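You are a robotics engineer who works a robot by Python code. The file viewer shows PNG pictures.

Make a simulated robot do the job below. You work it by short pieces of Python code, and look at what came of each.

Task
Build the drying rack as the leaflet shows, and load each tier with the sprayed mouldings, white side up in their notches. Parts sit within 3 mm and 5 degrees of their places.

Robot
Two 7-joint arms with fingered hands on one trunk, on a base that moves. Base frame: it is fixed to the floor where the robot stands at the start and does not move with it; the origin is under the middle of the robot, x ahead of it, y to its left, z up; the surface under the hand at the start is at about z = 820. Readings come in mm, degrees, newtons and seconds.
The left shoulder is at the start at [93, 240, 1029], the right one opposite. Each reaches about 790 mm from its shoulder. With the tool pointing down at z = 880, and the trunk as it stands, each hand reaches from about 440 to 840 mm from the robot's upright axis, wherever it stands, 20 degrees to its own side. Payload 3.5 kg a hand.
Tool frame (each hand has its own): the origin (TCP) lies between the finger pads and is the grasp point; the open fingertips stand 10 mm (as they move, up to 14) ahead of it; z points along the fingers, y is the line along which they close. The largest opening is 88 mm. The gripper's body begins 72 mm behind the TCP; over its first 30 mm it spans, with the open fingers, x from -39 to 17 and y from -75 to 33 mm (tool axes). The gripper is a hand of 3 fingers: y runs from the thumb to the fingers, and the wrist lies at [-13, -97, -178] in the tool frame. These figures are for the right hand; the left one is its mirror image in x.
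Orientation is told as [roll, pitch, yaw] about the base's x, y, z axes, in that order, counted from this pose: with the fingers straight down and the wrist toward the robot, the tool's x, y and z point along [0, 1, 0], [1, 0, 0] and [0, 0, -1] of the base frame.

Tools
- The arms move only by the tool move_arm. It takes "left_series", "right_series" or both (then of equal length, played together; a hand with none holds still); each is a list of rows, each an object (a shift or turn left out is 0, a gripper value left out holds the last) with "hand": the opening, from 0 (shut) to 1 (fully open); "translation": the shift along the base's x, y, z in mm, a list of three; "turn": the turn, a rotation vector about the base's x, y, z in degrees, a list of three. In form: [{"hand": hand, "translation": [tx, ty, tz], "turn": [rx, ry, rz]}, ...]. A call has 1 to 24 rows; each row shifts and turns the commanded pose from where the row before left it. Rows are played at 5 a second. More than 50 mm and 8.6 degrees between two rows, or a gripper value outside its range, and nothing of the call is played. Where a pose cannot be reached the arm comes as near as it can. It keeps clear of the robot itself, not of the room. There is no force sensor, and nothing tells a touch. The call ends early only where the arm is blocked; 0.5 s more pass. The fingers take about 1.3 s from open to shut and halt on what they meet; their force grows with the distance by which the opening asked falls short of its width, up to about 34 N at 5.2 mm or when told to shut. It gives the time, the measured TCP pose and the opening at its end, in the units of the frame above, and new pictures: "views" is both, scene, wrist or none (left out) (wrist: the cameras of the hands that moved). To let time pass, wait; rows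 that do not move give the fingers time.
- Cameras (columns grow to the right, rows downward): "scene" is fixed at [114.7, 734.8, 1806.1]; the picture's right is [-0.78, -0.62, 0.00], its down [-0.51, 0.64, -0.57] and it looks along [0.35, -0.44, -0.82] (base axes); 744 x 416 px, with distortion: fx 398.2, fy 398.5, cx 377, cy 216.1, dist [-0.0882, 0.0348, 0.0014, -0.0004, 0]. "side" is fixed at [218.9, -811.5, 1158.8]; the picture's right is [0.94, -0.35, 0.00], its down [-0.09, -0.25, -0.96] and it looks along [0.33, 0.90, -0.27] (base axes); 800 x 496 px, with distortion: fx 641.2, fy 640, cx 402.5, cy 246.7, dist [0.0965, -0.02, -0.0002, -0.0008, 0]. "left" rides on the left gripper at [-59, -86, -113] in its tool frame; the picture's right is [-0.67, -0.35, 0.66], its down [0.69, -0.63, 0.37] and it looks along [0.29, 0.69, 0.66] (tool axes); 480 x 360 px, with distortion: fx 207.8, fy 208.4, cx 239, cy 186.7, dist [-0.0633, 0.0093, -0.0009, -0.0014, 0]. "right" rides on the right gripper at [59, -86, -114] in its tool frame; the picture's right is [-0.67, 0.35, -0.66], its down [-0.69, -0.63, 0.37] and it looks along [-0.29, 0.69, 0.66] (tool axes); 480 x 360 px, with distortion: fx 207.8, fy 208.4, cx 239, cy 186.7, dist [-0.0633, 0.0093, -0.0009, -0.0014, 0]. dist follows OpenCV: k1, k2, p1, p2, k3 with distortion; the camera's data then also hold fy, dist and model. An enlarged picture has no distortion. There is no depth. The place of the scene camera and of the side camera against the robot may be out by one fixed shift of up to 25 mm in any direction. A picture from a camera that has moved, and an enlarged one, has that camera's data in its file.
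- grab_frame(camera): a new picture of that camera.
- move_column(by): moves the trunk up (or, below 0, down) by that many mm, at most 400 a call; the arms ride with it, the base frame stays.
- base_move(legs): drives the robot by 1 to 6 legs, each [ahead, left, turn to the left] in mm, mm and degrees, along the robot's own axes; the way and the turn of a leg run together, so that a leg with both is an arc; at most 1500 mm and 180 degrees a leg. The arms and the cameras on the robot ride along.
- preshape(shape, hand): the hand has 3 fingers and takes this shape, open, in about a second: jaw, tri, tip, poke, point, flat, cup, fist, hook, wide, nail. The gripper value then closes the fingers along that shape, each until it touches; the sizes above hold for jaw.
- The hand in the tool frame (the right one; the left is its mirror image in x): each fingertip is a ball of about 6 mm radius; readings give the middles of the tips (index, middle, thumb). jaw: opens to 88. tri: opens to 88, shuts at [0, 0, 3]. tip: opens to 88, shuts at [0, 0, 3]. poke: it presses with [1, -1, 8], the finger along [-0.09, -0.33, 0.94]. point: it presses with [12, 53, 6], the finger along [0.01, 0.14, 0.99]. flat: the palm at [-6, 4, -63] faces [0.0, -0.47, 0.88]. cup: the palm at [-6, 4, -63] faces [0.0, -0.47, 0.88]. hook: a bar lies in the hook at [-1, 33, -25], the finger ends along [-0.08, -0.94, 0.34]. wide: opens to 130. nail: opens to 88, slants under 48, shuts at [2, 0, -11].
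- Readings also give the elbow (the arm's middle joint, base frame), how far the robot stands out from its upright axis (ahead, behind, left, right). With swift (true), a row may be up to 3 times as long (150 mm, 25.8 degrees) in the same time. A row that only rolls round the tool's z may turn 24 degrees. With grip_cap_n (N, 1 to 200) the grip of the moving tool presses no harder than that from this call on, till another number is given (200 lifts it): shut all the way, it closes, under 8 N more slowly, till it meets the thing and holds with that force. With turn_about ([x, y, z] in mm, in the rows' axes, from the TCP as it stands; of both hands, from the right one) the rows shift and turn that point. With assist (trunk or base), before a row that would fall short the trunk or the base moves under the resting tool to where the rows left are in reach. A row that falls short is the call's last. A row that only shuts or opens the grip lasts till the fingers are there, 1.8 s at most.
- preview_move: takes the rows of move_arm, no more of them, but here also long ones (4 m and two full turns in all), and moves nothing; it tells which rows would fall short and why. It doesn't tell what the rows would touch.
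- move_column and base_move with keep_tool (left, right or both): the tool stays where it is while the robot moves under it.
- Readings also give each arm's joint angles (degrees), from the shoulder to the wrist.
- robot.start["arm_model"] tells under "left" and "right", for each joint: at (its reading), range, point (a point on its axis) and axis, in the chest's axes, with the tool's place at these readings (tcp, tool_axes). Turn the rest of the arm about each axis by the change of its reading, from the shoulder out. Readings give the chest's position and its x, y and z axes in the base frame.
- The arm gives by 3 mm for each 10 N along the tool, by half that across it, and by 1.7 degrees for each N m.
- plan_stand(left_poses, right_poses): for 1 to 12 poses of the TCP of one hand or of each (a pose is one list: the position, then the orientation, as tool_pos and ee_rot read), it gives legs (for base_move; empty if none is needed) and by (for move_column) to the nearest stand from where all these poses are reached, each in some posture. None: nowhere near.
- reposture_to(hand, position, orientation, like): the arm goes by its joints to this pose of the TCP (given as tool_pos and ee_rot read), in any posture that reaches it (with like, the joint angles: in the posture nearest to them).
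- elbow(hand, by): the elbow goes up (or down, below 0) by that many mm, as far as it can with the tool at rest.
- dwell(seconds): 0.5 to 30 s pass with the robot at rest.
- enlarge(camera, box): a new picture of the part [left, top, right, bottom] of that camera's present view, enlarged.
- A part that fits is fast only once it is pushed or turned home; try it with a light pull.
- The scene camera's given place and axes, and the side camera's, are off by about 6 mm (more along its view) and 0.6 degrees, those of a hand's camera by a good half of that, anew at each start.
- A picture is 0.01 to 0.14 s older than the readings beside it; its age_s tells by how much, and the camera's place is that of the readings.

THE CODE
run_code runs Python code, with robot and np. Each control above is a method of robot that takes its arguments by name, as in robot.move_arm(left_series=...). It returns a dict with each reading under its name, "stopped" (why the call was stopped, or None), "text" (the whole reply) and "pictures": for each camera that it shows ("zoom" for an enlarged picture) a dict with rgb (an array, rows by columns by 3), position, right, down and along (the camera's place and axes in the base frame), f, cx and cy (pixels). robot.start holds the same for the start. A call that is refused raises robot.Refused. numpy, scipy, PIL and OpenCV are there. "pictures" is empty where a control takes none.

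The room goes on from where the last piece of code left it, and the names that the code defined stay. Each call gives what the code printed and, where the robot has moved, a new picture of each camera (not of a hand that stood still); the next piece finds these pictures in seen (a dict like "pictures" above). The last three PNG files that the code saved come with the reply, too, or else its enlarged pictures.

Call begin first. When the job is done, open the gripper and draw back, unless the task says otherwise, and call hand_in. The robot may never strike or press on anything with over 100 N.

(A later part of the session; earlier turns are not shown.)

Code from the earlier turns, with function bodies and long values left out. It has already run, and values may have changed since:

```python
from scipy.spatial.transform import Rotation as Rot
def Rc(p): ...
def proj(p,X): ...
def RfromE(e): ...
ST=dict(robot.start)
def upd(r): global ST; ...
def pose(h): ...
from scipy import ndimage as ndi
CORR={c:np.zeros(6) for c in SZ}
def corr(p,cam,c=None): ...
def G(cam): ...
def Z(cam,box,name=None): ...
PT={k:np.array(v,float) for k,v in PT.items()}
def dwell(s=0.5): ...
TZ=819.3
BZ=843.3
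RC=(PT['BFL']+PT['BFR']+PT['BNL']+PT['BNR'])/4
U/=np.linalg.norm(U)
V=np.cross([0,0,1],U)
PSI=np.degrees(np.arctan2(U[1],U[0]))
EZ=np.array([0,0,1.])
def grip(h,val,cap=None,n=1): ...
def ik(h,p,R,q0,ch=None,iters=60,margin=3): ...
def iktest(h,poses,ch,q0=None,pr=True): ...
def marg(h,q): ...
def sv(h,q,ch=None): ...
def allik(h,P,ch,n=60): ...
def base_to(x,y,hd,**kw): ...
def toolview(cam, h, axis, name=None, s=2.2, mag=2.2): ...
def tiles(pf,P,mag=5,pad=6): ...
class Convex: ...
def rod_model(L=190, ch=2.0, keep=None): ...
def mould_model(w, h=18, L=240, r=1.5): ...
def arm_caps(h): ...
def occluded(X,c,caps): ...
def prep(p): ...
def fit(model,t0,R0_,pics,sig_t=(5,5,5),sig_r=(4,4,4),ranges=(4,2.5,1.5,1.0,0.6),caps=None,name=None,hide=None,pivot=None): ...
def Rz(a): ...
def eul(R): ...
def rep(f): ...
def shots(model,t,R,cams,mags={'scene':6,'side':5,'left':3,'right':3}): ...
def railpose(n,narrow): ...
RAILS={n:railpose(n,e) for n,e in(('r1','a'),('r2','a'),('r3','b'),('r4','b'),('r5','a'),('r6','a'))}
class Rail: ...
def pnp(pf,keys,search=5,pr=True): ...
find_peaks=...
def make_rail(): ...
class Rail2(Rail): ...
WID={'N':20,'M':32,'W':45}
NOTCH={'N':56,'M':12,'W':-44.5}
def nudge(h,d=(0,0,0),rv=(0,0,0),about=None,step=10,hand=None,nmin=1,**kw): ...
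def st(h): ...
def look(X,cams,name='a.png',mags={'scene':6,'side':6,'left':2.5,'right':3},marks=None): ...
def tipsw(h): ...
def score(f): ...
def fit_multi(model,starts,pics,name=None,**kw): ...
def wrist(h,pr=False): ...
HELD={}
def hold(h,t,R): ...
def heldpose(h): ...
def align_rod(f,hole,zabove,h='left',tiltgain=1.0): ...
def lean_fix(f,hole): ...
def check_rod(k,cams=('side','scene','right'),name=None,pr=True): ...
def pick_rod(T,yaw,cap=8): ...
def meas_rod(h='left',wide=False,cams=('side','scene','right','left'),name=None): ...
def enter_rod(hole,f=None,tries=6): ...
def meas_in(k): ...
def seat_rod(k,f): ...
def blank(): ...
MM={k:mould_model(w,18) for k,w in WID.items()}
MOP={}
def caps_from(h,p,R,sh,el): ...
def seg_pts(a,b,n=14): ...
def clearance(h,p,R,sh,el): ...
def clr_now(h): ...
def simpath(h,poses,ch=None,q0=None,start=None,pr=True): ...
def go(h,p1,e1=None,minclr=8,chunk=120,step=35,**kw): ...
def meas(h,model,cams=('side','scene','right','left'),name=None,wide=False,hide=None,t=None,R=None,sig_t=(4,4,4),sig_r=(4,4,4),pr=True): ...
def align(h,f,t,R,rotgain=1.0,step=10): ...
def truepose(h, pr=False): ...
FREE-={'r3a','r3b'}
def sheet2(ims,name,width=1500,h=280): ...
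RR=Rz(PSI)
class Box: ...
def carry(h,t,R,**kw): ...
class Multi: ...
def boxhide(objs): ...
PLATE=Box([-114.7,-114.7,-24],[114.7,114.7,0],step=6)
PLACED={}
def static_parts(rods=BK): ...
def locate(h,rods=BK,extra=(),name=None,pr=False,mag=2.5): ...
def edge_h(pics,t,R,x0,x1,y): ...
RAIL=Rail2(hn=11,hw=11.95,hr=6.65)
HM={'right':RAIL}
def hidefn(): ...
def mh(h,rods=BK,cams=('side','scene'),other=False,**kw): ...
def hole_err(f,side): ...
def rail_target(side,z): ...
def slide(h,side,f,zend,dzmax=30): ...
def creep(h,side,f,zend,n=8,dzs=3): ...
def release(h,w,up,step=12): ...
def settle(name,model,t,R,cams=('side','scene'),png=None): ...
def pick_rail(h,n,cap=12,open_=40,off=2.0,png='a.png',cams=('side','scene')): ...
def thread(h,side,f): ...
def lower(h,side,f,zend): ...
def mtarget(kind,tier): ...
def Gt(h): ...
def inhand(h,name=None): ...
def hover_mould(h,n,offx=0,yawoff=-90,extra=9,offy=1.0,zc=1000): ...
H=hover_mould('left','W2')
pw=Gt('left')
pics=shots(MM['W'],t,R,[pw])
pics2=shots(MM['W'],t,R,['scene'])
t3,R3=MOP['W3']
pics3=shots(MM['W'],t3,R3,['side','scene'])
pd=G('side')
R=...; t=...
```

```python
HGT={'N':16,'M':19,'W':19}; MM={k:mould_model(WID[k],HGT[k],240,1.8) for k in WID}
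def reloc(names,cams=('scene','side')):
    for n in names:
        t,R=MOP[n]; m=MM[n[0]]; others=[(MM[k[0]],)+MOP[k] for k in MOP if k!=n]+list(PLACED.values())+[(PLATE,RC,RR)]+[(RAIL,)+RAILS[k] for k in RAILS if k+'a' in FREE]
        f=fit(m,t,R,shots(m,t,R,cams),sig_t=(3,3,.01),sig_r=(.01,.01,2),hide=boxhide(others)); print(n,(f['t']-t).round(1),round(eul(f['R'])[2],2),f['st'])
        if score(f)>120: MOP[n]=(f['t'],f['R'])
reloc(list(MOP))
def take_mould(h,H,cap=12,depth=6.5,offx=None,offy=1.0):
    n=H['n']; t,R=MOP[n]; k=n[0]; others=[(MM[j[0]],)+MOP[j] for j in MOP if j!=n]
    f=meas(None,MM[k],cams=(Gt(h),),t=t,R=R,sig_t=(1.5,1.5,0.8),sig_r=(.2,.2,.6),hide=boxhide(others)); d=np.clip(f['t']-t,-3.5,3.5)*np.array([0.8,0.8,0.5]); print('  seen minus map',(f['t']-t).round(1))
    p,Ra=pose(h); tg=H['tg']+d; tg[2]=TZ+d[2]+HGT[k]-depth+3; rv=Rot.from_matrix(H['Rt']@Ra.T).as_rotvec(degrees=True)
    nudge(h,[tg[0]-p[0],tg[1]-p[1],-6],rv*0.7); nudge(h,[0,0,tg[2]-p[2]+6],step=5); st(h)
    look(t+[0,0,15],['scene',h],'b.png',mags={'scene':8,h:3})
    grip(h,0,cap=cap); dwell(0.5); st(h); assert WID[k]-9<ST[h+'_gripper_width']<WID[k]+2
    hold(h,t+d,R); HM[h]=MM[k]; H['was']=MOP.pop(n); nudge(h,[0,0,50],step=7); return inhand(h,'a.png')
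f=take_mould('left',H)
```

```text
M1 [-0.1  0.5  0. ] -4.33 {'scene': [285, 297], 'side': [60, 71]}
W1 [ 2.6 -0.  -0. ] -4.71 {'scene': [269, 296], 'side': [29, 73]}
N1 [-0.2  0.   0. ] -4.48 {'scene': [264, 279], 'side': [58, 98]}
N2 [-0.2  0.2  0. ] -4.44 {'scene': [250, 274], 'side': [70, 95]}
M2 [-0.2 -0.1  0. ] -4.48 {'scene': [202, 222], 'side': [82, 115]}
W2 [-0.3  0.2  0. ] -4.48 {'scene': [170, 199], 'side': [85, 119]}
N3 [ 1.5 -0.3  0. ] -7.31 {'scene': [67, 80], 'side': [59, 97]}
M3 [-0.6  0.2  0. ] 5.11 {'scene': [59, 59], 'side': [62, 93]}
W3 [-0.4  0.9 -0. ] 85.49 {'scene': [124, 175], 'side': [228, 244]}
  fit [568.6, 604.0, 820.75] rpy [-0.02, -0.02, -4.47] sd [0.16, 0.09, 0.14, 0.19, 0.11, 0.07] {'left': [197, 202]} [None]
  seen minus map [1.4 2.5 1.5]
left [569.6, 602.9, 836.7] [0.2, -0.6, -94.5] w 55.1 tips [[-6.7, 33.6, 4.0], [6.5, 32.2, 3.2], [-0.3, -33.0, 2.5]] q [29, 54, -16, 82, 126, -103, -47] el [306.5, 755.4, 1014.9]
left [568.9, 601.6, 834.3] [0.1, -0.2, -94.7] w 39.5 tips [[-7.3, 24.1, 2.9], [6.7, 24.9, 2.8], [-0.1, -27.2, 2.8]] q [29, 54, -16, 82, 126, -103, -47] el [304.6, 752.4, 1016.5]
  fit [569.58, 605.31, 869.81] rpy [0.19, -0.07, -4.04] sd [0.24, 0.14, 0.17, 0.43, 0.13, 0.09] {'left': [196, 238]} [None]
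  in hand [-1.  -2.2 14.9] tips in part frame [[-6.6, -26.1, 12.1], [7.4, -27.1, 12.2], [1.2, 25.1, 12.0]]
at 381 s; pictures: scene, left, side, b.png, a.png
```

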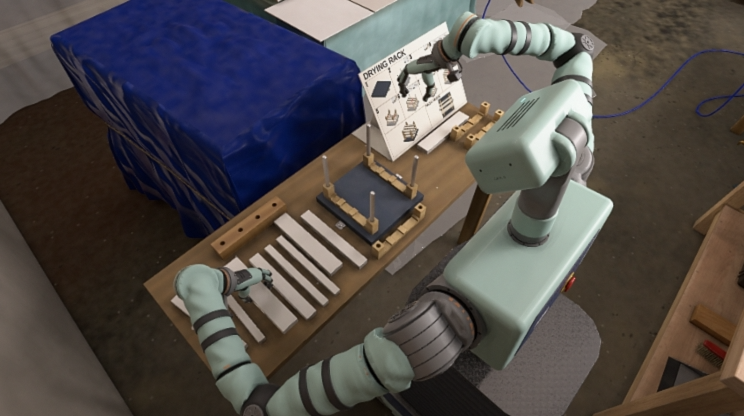

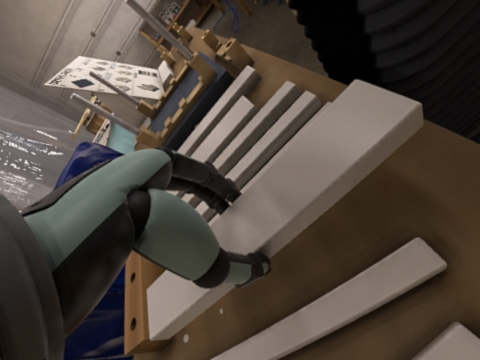

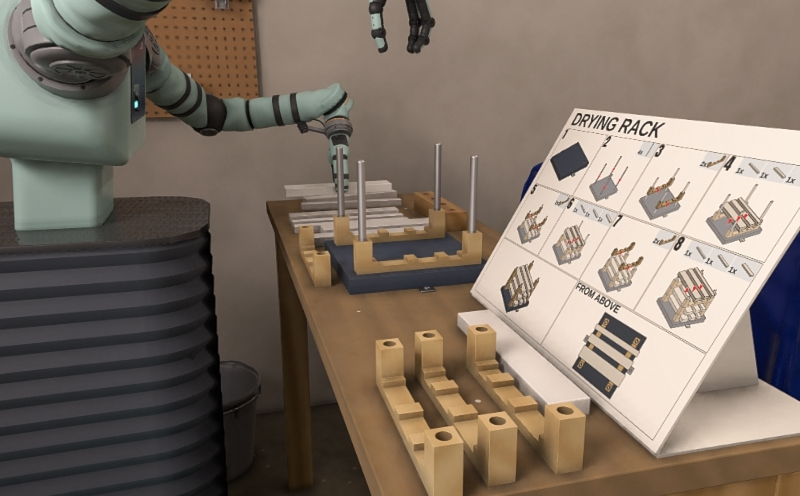

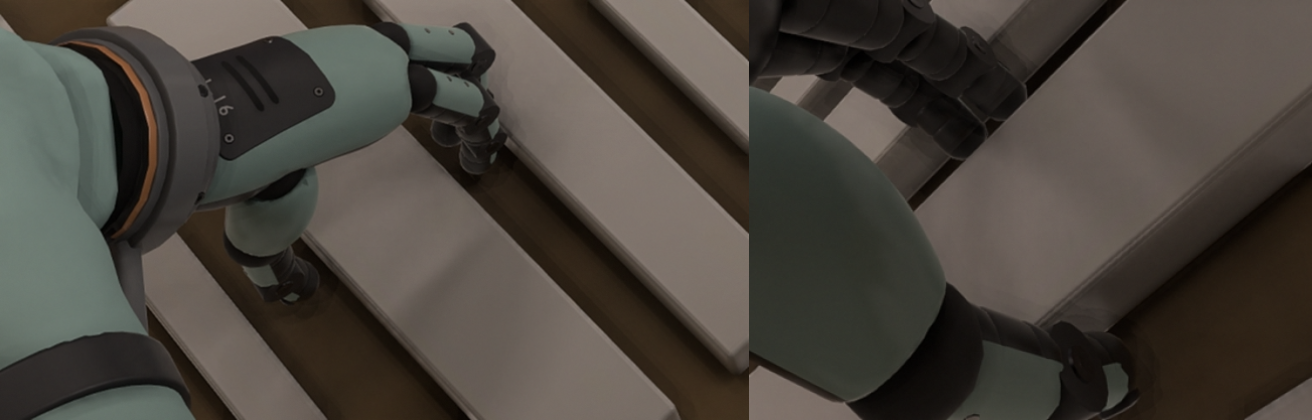

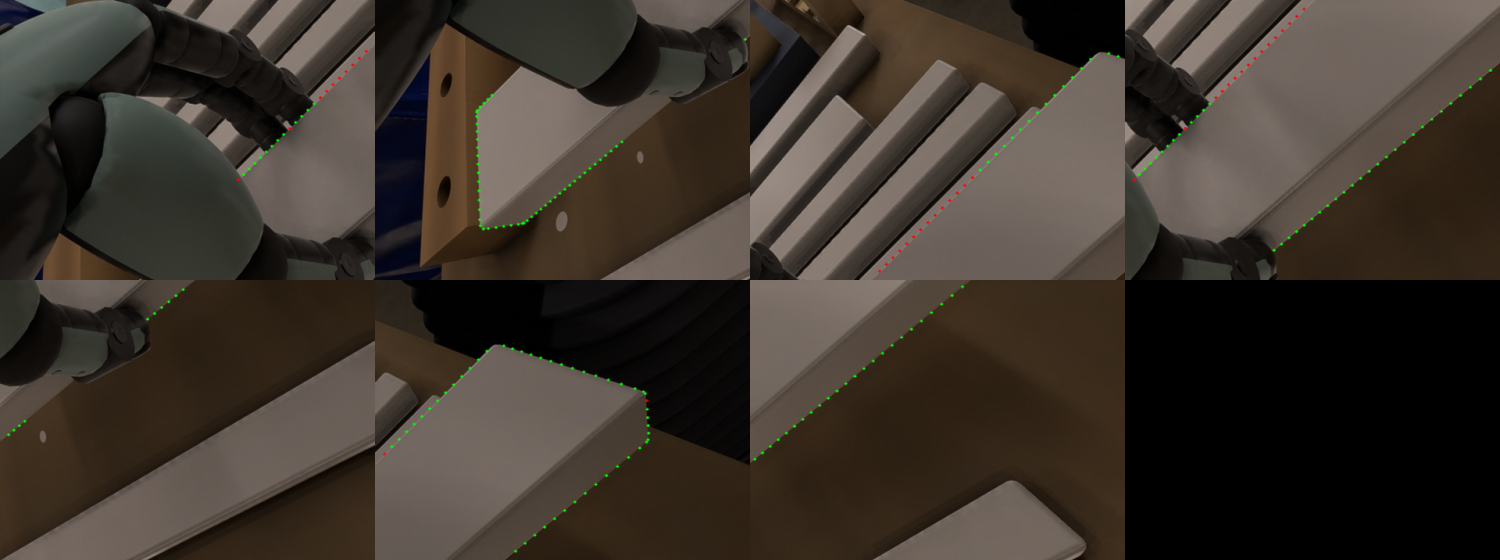

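```python
def mould_goal(kind,tier):
    _,tl,Rl=PLACED['L%d'%tier]; _,tr,Rr_=PLACED['R%d'%tier]; a=tl+Rl[:,0]*NOTCH[kind]; b=tr+Rr_[:,0]*NOTCH[kind]; d=a-b; d[2]=0; d/=np.linalg.norm(d)
    c=(a+b)/2; c=c-d*((c-RC)@V); c[2]=BZ+11+50*(tier-1); return c,Rz(np.degrees(np.arctan2(d[1],d[0])))
def elbow(h,by):
    r=upd(robot.elbow(hand=h,by=by)); print('elbow',ST[h+'_elbow'],np.round(ST[h+'_joint angles']).astype(int).tolist(),ST[h+'_tool_pos'])
def carry_pose(h,t,R):
    Rt=R@HELD[h][1].T; return np.array(t)-Rt@HELD[h][0],Rt
p,_=pose('left'); go('left',[p[0],p[1],1065],step=25)
go('left',[580,500,1065],[0,0,-10],step=20)
base_to(45,-20,-4.5)
GT,GR=mould_goal('W',1); print(GT,eul(GR))
carry('left',np.r_[GT[:2],1045],GR,step=20)
pp,Rt=carry_pose('left',GT,GR); simpath('left',[list(pp)+[Rt]])
elbow('left',70); simpath('left',[list(pp)+[Rt]]); f=inhand('left'); blank()
```

```text
left at [571.2, 601.4, 1064.6] [0.1, -0.1, -94.7] clr (242.2, 'upper', 'table') el [333, 792, 1147] q [50, 75, -20, 90, 156, -116, -23]
left at [579.2, 499.8, 1064.7] [0.0, -0.2, -9.9] clr (236.4, 'cam', 'BNL') el [352, 777, 1183] q [63, 77, -38, 126, 96, -98, 87]
base [50.7, -17.0, -4.4] L [540.0, 178.8, 1064.9] R [481.1, -261.4, 1171.2]
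[519.4 176.9 854.3] [ 0.   0.  85.9]
left at [522.1, 178.3, 1059.6] [-0.3, -0.5, -4.4] clr (102.6, 'thumb', 'BNR') el [309, 459, 1188] q [64, 78, -40, 131, 96, -102, 98]
   [522, 178, 869] -4 err 0 marg 12 clr 30 wrist BNL [40, 65, -50, 124, 56, -85, 93] el [288, 450, 1071]
elbow [298.1, 457.0, 1254.0] [86, 86, -69, 132, 92, -85, 97] [524.2, 178.8, 1058.7]
   [522, 178, 869] -4 err 0 marg 12 clr 30 wrist BNL [62, 73, -78, 125, 52, -73, 105] el [322, 446, 1148]
  fit [522.42, 177.39, 1043.27] rpy [0.25, -0.54, 85.66] sd [0.16, 0.31, 0.18, 0.16, 0.51, 0.11] {'left': [222, 236]} [None]
  in hand [-1.5 -1.8 15.4] tips in part frame [[-6.2, -26.5, 12.4], [9.3, -27.3, 12.6], [1.9, 26.1, 13.2]]
at 393 s; pictures: scene, right, left, side, a.png
```

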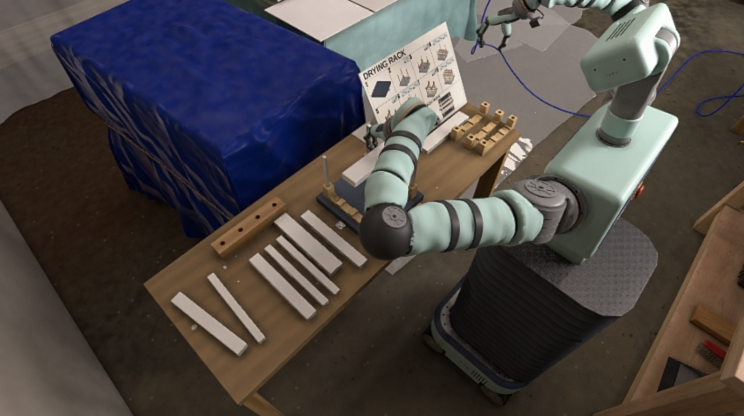

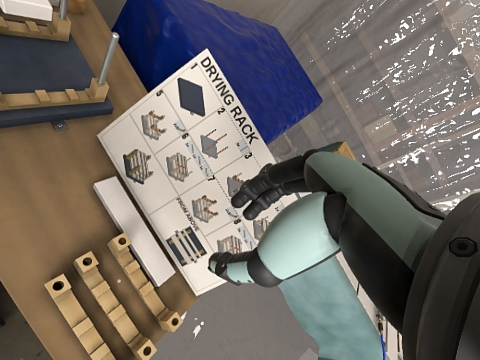

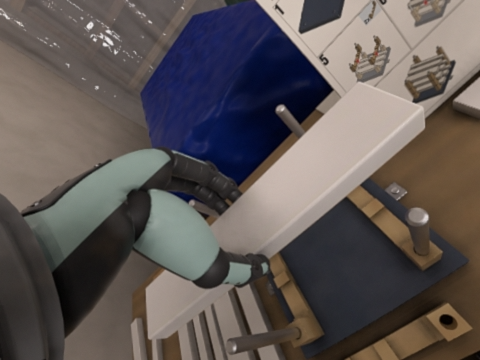

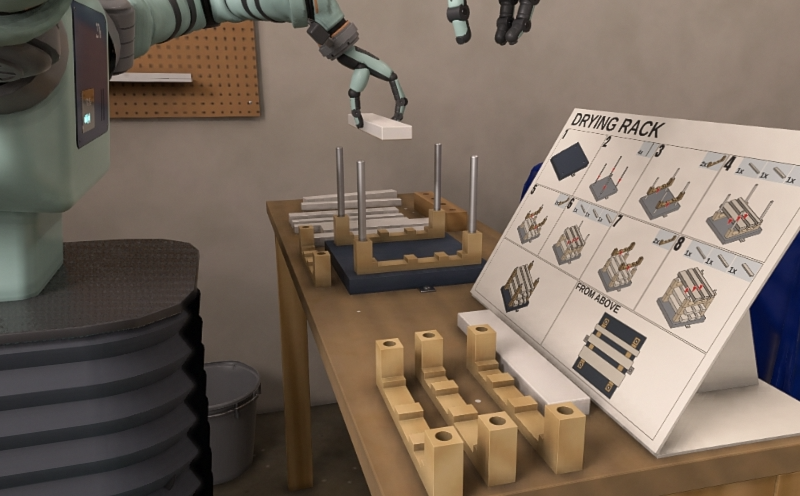

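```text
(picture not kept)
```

```python
def mm(h,name=None,other=True):
    cs=['side','scene',locate(h)]
    if other: cs.append(locate('left' if h=='right' else 'right'))
    return meas(h,HM[h],cams=cs,hide=hidefn(),name=name,sig_t=(3,3,3),sig_r=(2,2,2))
def notch_err(f,GT,GR):
    out=[]
    for u in(85,-85):
        d=(f['t']+f['R'][:,0]*u-GT-GR[:,0]*u); out.append([d@U,d@V,d[2]])
    return np.array(out)
go('right',[470,-170,1130],[0,0,25])
carry('left',GT+U*3+EZ*100,GR,step=20,chunk=50); carry('left',GT+U*1+EZ*22,GR,step=12,chunk=40); dwell(0.5)
f=mm('left','a.png'); print(notch_err(f,GT,GR).round(1))
```

```text
right at [469.9, -169.1, 1130.9] [0.1, 0.2, 24.9] clr (227.8, 'fing', 'leaflet') el [279, -484, 1261] q [96, 72, -59, 127, 110, -87, 76]
left at [523.8, 177.2, 969.3] [-0.3, -0.4, -4.5] clr (62.8, 'thumb', 'BNR') el [315, 458, 1208] q [74, 82, -72, 132, 73, -80, 102]
left at [522.1, 180.1, 892.4] [-1.1, -0.8, -3.9] clr (28.5, 'wrist', 'BNL') el [319, 456, 1158] q [64, 76, -75, 129, 57, -75, 106]
  fit [519.83, 178.09, 877.63] rpy [0.46, 0.32, 86.61] sd [0.08, 0.16, 0.11, 0.08, 0.24, 0.05] {'side': [121, 158], 'scene': [86, 115], 'left': [171, 208], 'right': [148, 187]} [None, None, 491, 1964]
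[[-0.7  1.2 22.9]
 [ 1.4  1.2 23.8]]
at 399 s; pictures: scene, right, left, side, a.png
```

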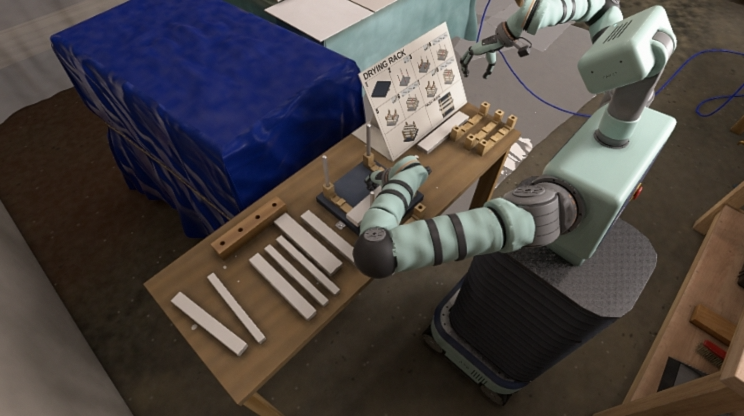

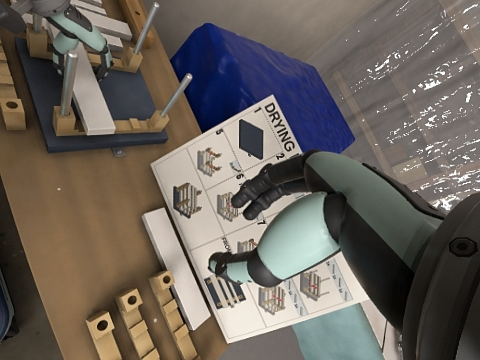

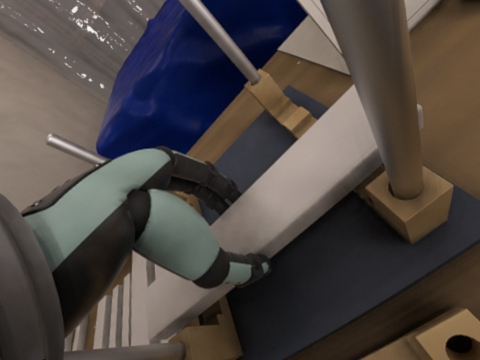

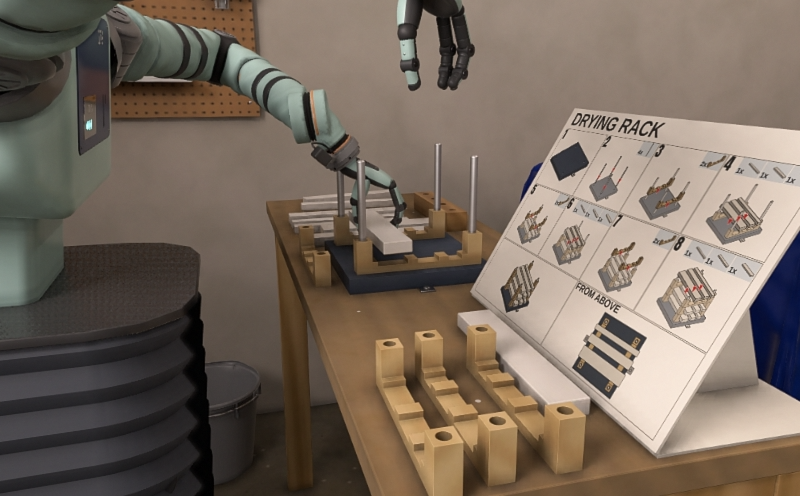

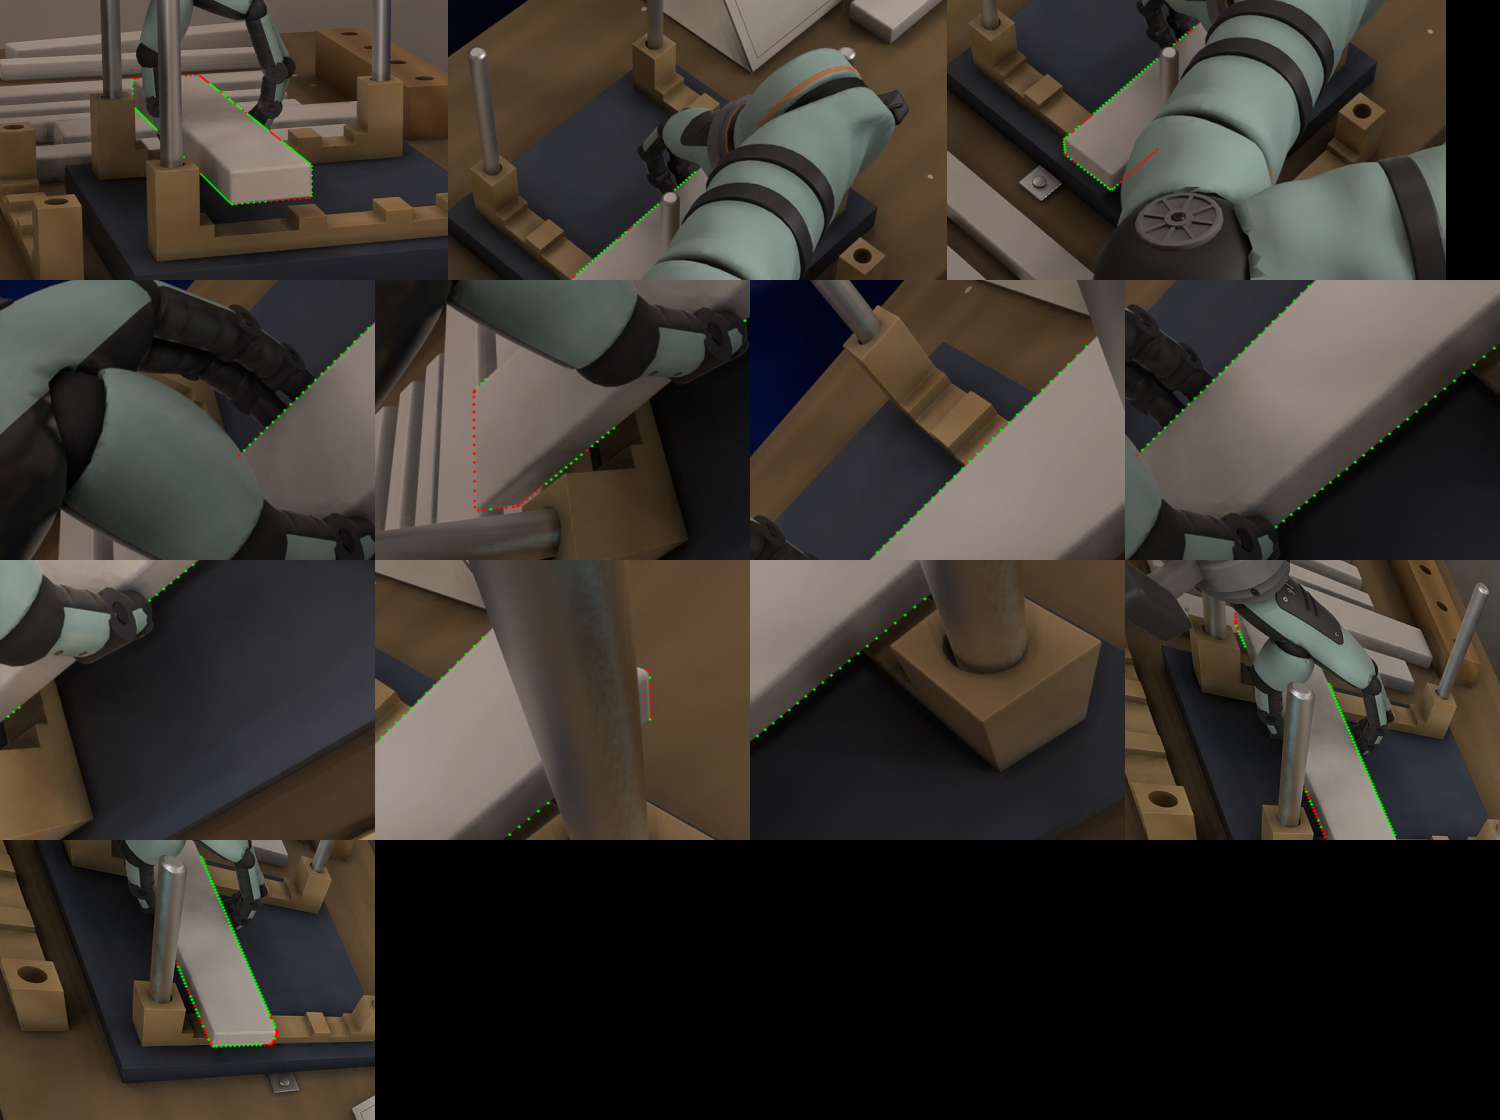

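```python
def mmq(h,GT,GR,name=None):
    cs=['side','scene',locate(h),locate('left' if h=='right' else 'right')]
    f=meas(h,HM[h],cams=cs,hide=hidefn(),name=name,sig_t=(3,3,3),sig_r=(2,2,2),pr=False); e=notch_err(f,GT,GR)
    print('   ends',e.round(1).tolist(),'roll %.1f'%eul(f['R'])[0],{k:v[0] for k,v in f['st'].items()},clr_now(h)); return f,e
def lay(h,f,GT,GR):
    for i in range(5):
        align(h,f,GT+EZ*9.5,GR,rotgain=1 if i==0 else 0.8,step=5); f,e=mmq(h,GT,GR)
        if np.abs(e[:,0]).max()<0.65 and abs(e[0,1])<1.0 and abs(e[0,2]-e[1,2])<1.6: break
    else: raise RuntimeError('not aligned')
    m=-e.mean(0); d=U*m[0]*0.6+V*m[1]*0.6; nudge(h,[d[0],d[1],m[2]+3.5],step=2.5); f,e=mmq(h,GT,GR)
    if e[:,2].max()>5.6: raise RuntimeError('caught on a ridge')
    m=-e.mean(0); d=U*m[0]*0.6+V*m[1]*0.7; nudge(h,[d[0],d[1],m[2]-0.3],step=2); f,e=mmq(h,GT,GR)
    if e[:,2].max()>1.0:
        nudge(h,[0,0,-e[:,2].mean()-0.3]); f,e=mmq(h,GT,GR)
    return f,e
f,e=lay('left',f,GT,GR)
look(GT,['side','right'],mags={'side':5,'right':3})
```

```text
ends [[0.6, 0.3, 8.7], [-0.4, 0.3, 9.1]] roll 0.1 {'side': 126, 'scene': 71, 'left': 166, 'right': 138} (28.9, 'wrist', 'BNL')
   ends [[0.4, -0.1, 3.5], [-0.3, -0.1, 3.0]] roll 0.4 {'side': 93, 'scene': 82, 'left': 153, 'right': 113} (28.8, 'wrist', 'BNL')
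   ends [[0.3, -0.4, 0.8], [-0.6, -0.4, 0.8]] roll 1.1 {'side': 96, 'scene': 92, 'left': 144, 'right': 120} (27.7, 'wrist', 'BNL')
at 401 s; pictures: scene, left, side, a.png
```

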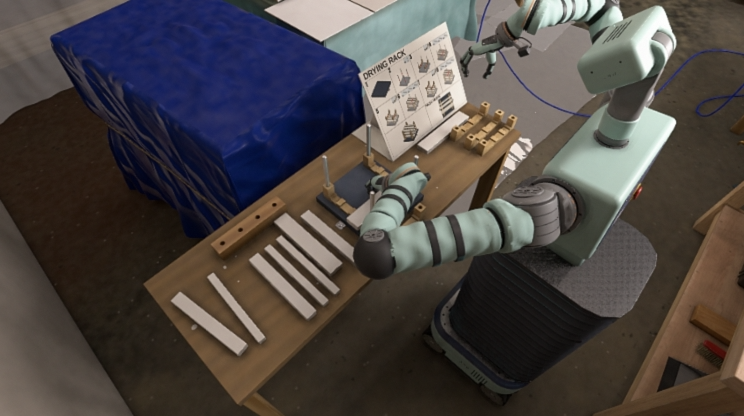

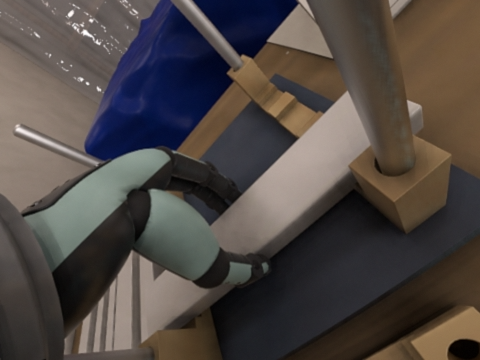

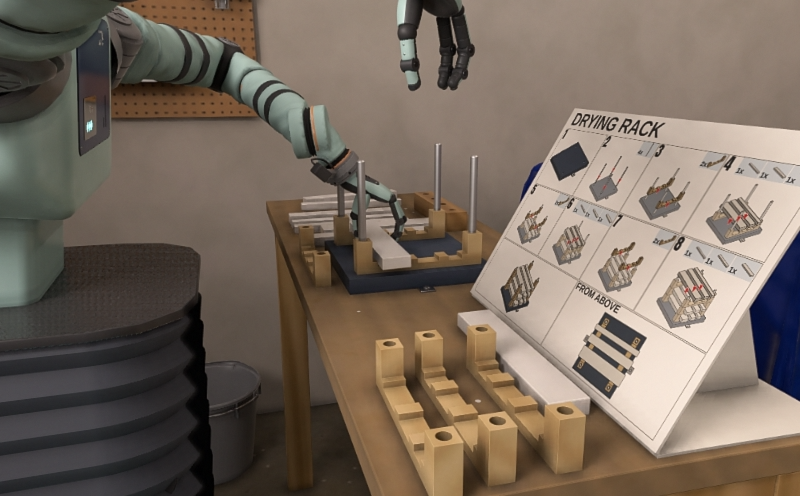

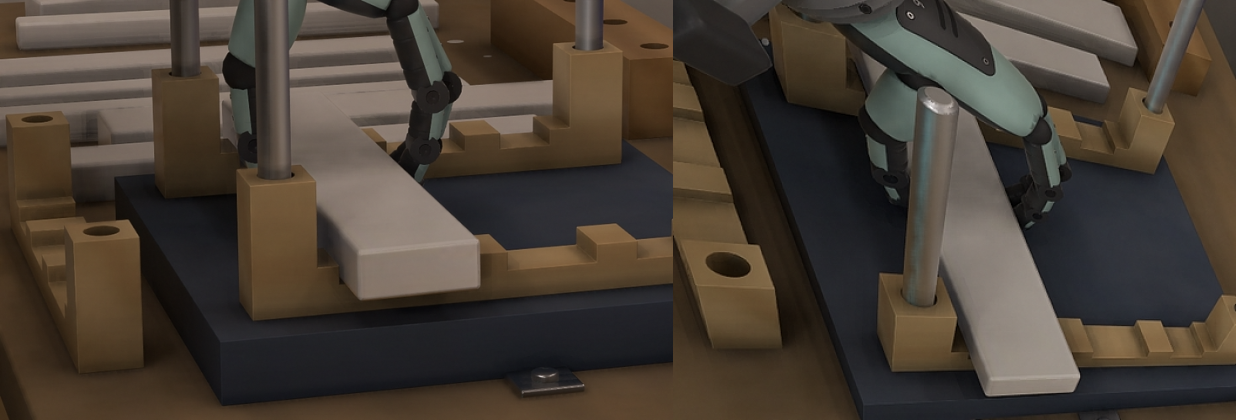

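```python
def finish_mould(h,name,GT,GR,extra=7,up=1065):
    k=name[0]; grip(h,(WID[k]+extra)/88); print('open',ST[h+'_gripper_width']); HM.pop(h,None); p,R=pose(h); nudge(h,[0,0,20],step=4); go(h,[p[0],p[1],up],step=20,chunk=60)
    PLACED[name]=(MM[k],GT,GR)
def verify(name,kind,tier,cams):
    t=RC+U*NOTCH[kind]+EZ*(11+50*(tier-1)); return settle(name,MM[kind],t,Rz(PSI+90),cams=cams)
finish_mould('left','W@1',GT,GR)
go('left',[560,350,1075],[0,0,-60])
verify('W@1','W',1,('side','scene',locate('right'),locate('left')))
base_to(70,90,-4.5)
H=hover_mould('left','M1',offx=14); st('left')
```

```text
open 51.9
left at [521.8, 177.8, 1065.1] [-0.7, -1.1, -4.8] clr (106.4, 'thumb', 'BNR') el [295, 462, 1251] q [86, 87, -67, 132, 93, -85, 96]
left at [560.6, 348.3, 1075.8] [0.2, -0.5, -60.0] clr (118.3, 'fing', 'BFL') el [238, 489, 1246] q [69, 98, -59, 91, 152, -76, -29]
  fit [519.53, 176.64, 854.21] rpy [0.86, 0.16, 85.48] sd [0.08, 0.09, 0.11, 0.08, 0.34, 0.03] {'side': [96, 134], 'scene': [126, 130], 'right': [209, 242], 'left': [194, 221]} [None, None, 2726, 1363]
W@1 error (fwd,left,up) [0.21, -0.3, -0.12] deg [-0.09, 0.87, -0.06]
base [68.2, 89.5, -4.8] L [581.2, 455.7, 1074.7] R [489.9, -60.5, 1131.5]
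left at [569.8, 347.1, 1076.2] [0.1, 0.0, -94.3] clr (114.9, 'fing', 'BNL') el [328, 564, 1218] q [75, 82, -56, 90, 159, -96, -35]
left at [568.6, 347.4, 859.9] [0.0, 0.0, -94.4] clr (73.9, 'fing', 'BNL') el [336, 557, 1123] q [54, 71, -60, 85, 140, -73, -58]
  fit [557.39, 350.73, 819.67] rpy [-0.01, -0.0, -4.39] sd [0.21, 0.08, 0.15, 0.2, 0.14, 0.08] {'left': [223, 228]} [None]
  seen minus map [1.1 1.4 0.4] pnp minus reading [-0.8 -0.8 -0.2]
left [569.5, 346.3, 860.4] [0.1, 0.0, -94.4] w 40.3 tips [[-7.6, 25.4, 2.9], [8.2, 26.0, 2.7], [0.0, -27.2, 3.1]] q [54, 71, -60, 85, 140, -73, -58] el [336.2, 556.9, 1123.4]
at 417 s; pictures: scene, right, left, side, a.png
```

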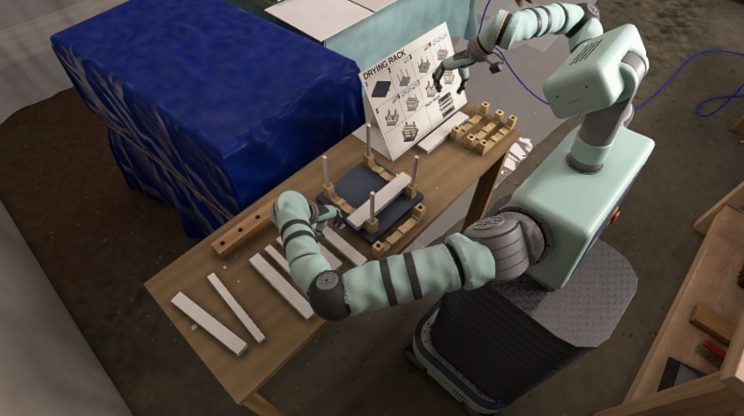

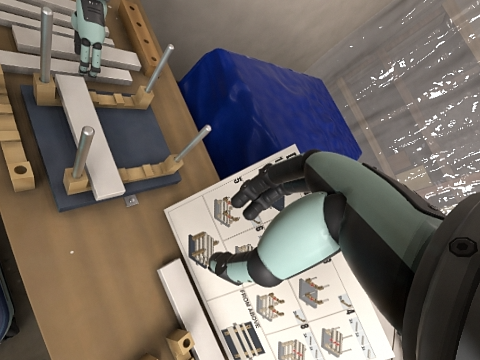

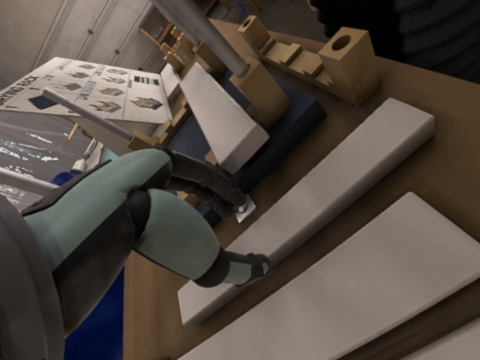

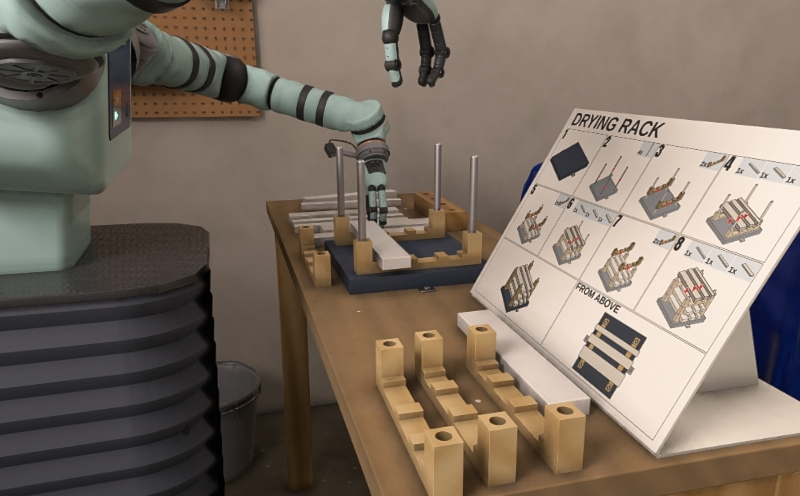

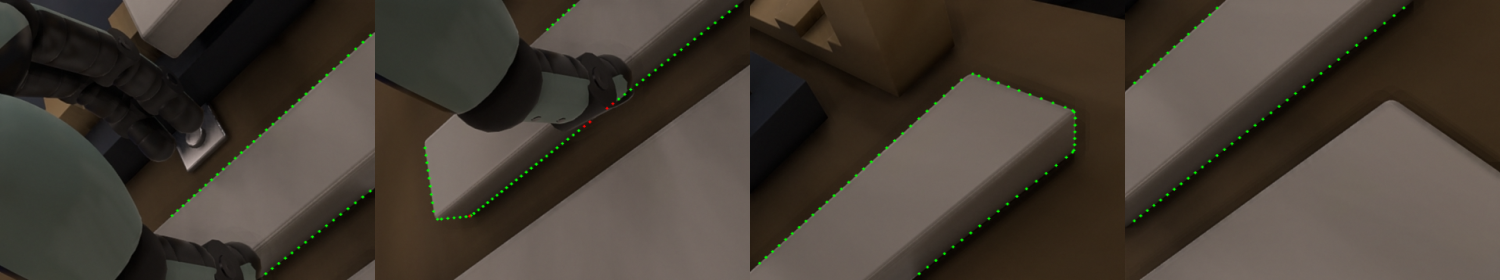

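```python
f=take_mould('left',H)
def to_rack(kind,tier,stand=(45,-20,-4.5),elbz=1250,fwd=2):
    global GT,GR
    p,_=pose('left'); go('left',[p[0],p[1],1065],step=25)
    x,y,_=ST['robot x, y, heading']; go('left',[x+500,y+230,1065],[0,0,-8],step=20)
    base_to(*stand)
    GT,GR=mould_goal(kind,tier); carry('left',np.r_[GT[:2],1047],GR,step=20)
    if ST['left_elbow'][2]<elbz-15: elbow('left',float(elbz-ST['left_elbow'][2]))
    f=inhand('left'); pp,Rt=carry_pose('left',GT,GR); simpath('left',[list(pp)+[Rt]])
to_rack('M',1); blank()
```

```text
fit [557.4, 350.74, 819.68] rpy [-0.01, 0.0, -4.38] sd [0.21, 0.08, 0.15, 0.2, 0.14, 0.08] {'left': [224, 228]} [None]
  seen minus map [1.2 1.4 0.4]
left [571.5, 349.2, 834.5] [0.0, 0.0, -94.4] w 40.3 tips [[-7.6, 25.4, 2.9], [8.2, 26.0, 2.7], [0.0, -27.2, 3.1]] q [52, 68, -60, 82, 139, -72, -61] el [335.9, 549.8, 1104.7]
left [571.5, 349.3, 834.5] [0.0, 0.0, -94.4] w 27.9 tips [[-7.3, 18.4, 2.9], [6.6, 19.3, 3.0], [-0.3, -19.7, 1.7]] q [52, 68, -60, 82, 139, -72, -61] el [335.9, 549.8, 1104.7]
  fit [559.13, 353.32, 868.33] rpy [-0.06, -2.21, -4.68] sd [0.33, 0.18, 0.16, 0.84, 0.16, 0.11] {'left': [250, 255]} [None]
  in hand [-13.8  -1.8  15.6] tips in part frame [[7.0, -20.2, 12.5], [20.9, -21.0, 11.9], [13.9, 18.0, 13.5]]
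left at [570.5, 349.7, 1065.7] [0.1, 0.0, -94.4] clr (109.1, 'fing', 'BNL') el [328, 566, 1216] q [74, 82, -56, 90, 158, -95, -37]
left at [569.2, 320.6, 1066.3] [-0.3, 0.2, -7.9] clr (98.6, 'fing', 'BFL') el [302, 578, 1252] q [83, 90, -66, 124, 94, -77, 80]
base [48.8, -16.6, -4.6] L [547.1, 210.5, 1065.5] R [467.6, -172.4, 1129.6]
left at [578.8, 187.5, 1061.5] [-2.2, 0.0, -3.9] clr (89.3, 'fing', 'BFL') el [314, 447, 1243] q [84, 82, -67, 118, 92, -81, 86]
  fit [574.83, 172.36, 1049.17] rpy [0.57, -0.36, 85.94] sd [0.28, 0.57, 0.23, 0.25, 1.15, 0.16] {'left': [193, 253]} [None]
  in hand [-14.9  -2.9  12.9] tips in part frame [[8.1, -21.2, 9.9], [22.0, -22.1, 9.2], [15.0, 16.9, 10.4]]
   [580, 188, 867] -3 err 0 marg 25 clr 9 fore BNL [62, 70, -74, 111, 56, -63, 93] el [328, 437, 1139]
at 433 s; pictures: scene, right, left, side, b.png, a.png
```

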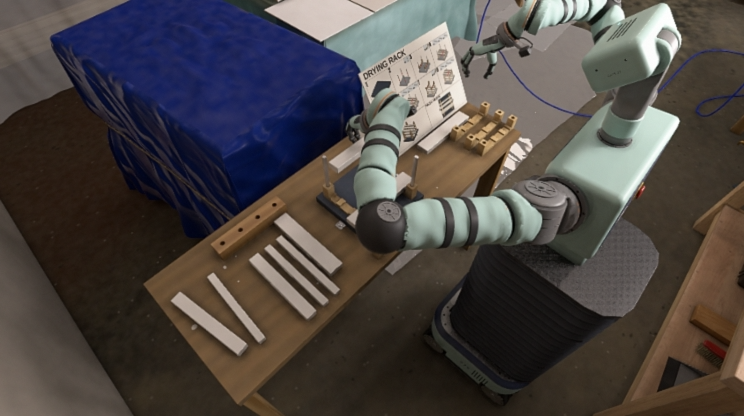

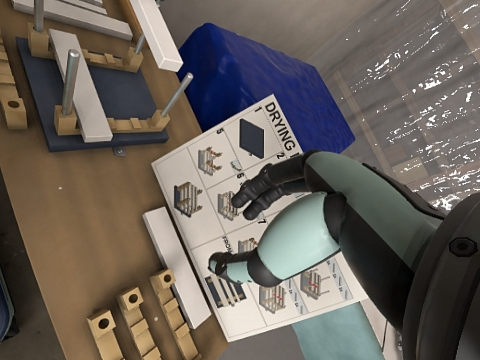

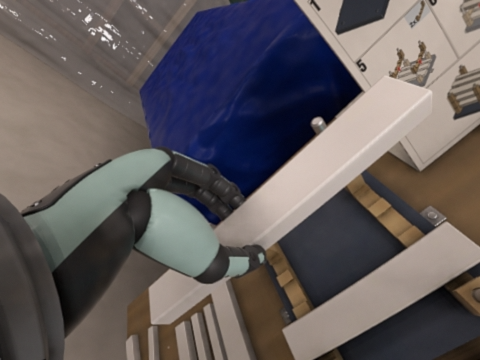

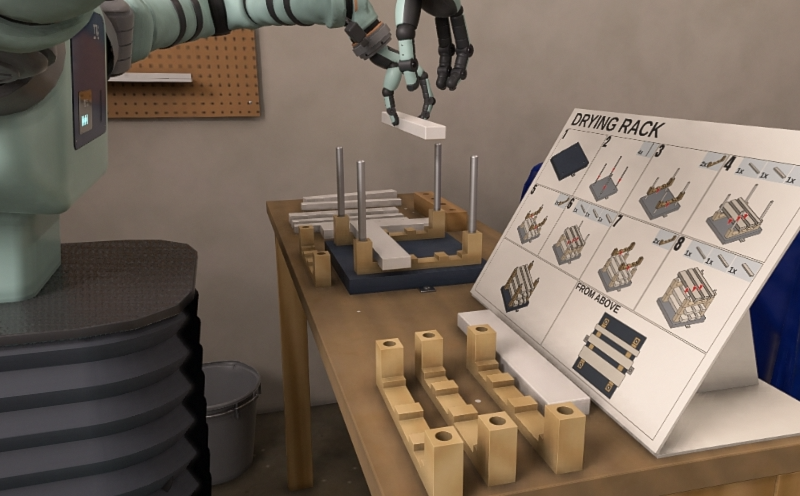

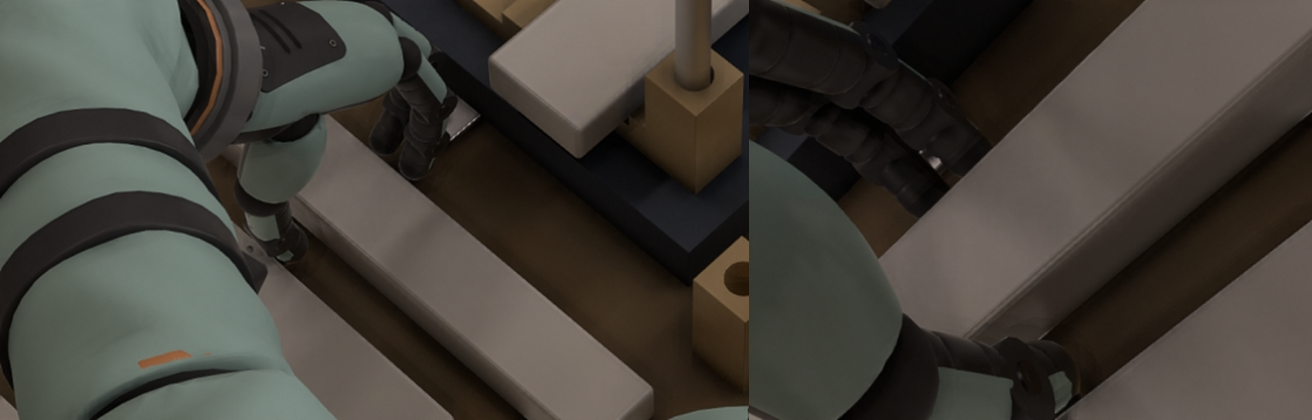

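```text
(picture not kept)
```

```python
elbow('left',80); f=mm('left'); pp,Rt=carry_pose('left',GT,GR); w,_,_=simpath('left',[list(pp)+[Rt]])
assert w[0]>12
carry('left',GT+U*2+EZ*100,GR,step=20,chunk=50); f=mm('left'); carry('left',GT+U*2+EZ*50,GR,step=12,chunk=30); f=mm('left')
look(np.r_[PT['BNR'][:2]*.5+PT['BNL'][:2]*.5,1010],['side','scene','right'],mags={'side':4,'scene':4,'right':2})
```

```text
elbow [305.6, 428.0, 1313.6] [117, 82, -107, 118, 90, -62, 86] [580.0, 188.3, 1060.6]
  fit [575.37, 173.27, 1046.19] rpy [2.1, -1.57, 86.38] sd [0.08, 0.17, 0.06, 0.04, 0.2, 0.06] {'side': [171, 186], 'scene': [66, 148], 'left': [124, 253], 'right': [68, 93]} [None, None, 441, 1564]
   [580, 188, 868] -4 err 0 marg 25 clr 6 wrist BNL [87, 71, -108, 113, 45, -49, 110] el [354, 415, 1212]
Traceback (most recent call last):
  File "code79", line 3, in <module>
    assert w[0]>12
           ^^^^^^^
AssertionError
at 434 s; pictures: scene, side, 3285_zoom.png, 3286_zoom.png, 3287_zoom.png
```

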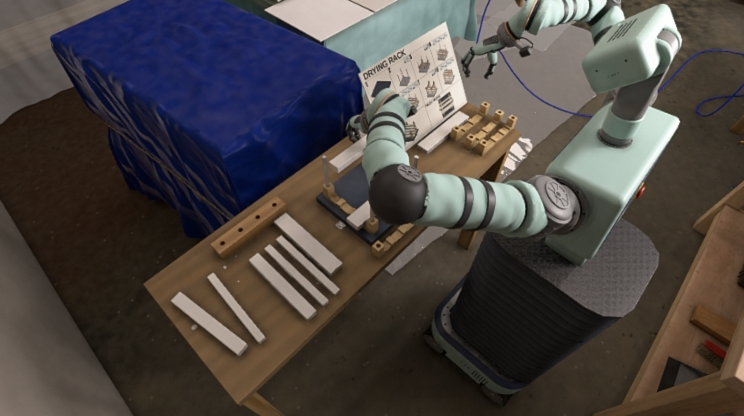

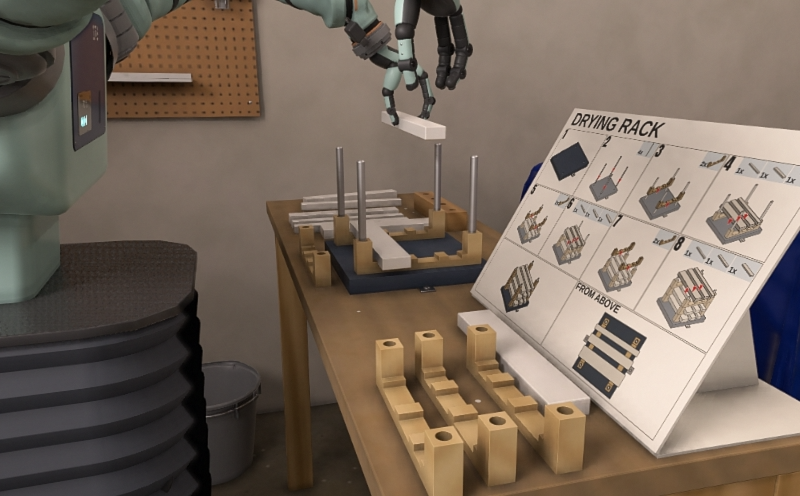

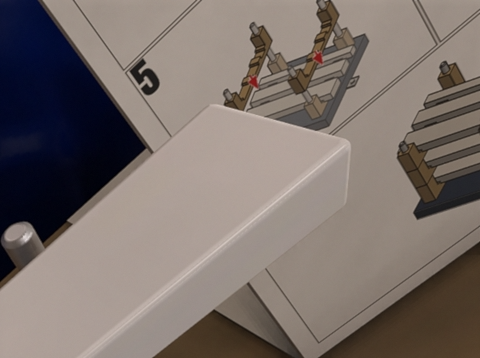

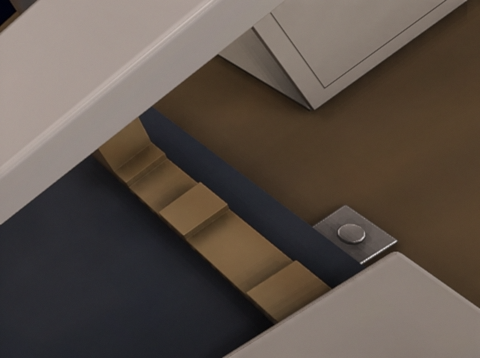

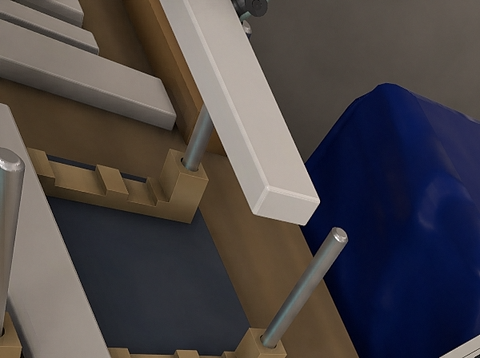

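```python
def goal_keep_roll(h,GR,roll):
    # part orientation with yaw and roll of the goal, and whatever pitch leaves the hand at this roll
    best=None
    for a in np.arange(-10,10.01,0.1):
        Rp=GR@Rot.from_euler('y',a,degrees=True).as_matrix(); Rt=Rp@HELD[h][1].T; r=np.degrees(np.arcsin(Rt[:,2]@V))
        if best is None or abs(r-roll)<best[0]: best=(abs(r-roll),Rp,a)
    return best[1],best[2]
def clr_each(h,p,R):
    out={}
    for nm,a,b,r in caps_from(h,p,R,p,p)[2:7]:
        P=seg_pts(a,b,8)
        for k in('BNL','BNR'):
            c=PT[k]; d=np.hypot(np.hypot(P[:,0]-c[0],P[:,1]-c[1]),np.maximum(P[:,2]-1009,0)).min()-r-6
            if d<out.get(k,(1e9,))[0]: out[k]=(round(float(d),1),nm)
    return out
print(np.degrees(np.arcsin(pose('left')[1][:,2]@V)))
for roll in(1,0,-1,-2):
    Rp,a=goal_keep_roll('left',GR,roll); print(roll,round(a,1),clr_each('left',*carry_pose('left',GT,Rp)))
```

```text
-2.1989209639127796
1 -4.8 {'BNL': (19.8, 'wrist'), 'BNR': (11.3, 'cam')}
0 -3.8 {'BNL': (16.9, 'wrist'), 'BNR': (13.7, 'cam')}
-1 -2.8 {'BNL': (14.1, 'wrist'), 'BNR': (16.1, 'cam')}
-2 -1.8 {'BNL': (11.2, 'wrist'), 'BNR': (18.5, 'cam')}
at 434 s; pictures: none, as the robot has not moved
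```

```python
ROLL=-0.7
def gR(h): return goal_keep_roll(h,GR,ROLL)[0]
carry('left',GT+U*2+EZ*110,gR('left'),step=20,chunk=50); f=mm('left')
carry('left',GT+U*2+EZ*60,gR('left'),step=12,chunk=30); f=mm('left')
carry('left',GT+U*1+EZ*30,gR('left'),step=10,chunk=30); f,e=mmq('left',GT,GR)
look(np.r_[PT['BNR'][:2]*.5+PT['BNL'][:2]*.5,1000],['side','scene','right'],mags={'side':4,'scene':4,'right':2})
```

```text
left at [579.4, 187.1, 981.6] [-0.7, -1.8, -4.4] clr (54.8, 'fing', 'BFL') el [327, 423, 1276] q [106, 79, -109, 120, 70, -58, 98]
  fit [576.75, 174.05, 963.55] rpy [0.81, -3.94, 86.34] sd [0.12, 0.16, 0.11, 0.08, 0.37, 0.07] {'side': [149, 188], 'scene': [73, 142], 'left': [185, 242], 'right': [224, 252]} [None, None, 634, 1720]
left at [580.1, 185.3, 931.8] [-0.4, -3.0, -5.0] clr (31.9, 'cam', 'BNR') el [340, 419, 1250] q [97, 75, -108, 119, 57, -56, 105]
  fit [577.41, 171.56, 914.96] rpy [-0.53, -3.45, 83.7] sd [0.14, 0.16, 0.12, 0.1, 0.55, 0.07] {'side': [156, 184], 'scene': [78, 114], 'left': [220, 256], 'right': [186, 244]} [None, None, 427, 1927]
left at [580.2, 185.6, 901.6] [-0.7, -2.3, -2.8] clr (14.6, 'cam', 'BNR') el [352, 412, 1233] q [96, 73, -110, 117, 54, -56, 110]
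   ends [[-1.7, -0.8, 35.4], [4.9, -0.4, 25.1]] roll 0.0 {'side': 151, 'scene': 66, 'left': 191, 'right': 167} (14.6, 'cam', 'BNR')
at 441 s; pictures: scene, left, side, a.png
```

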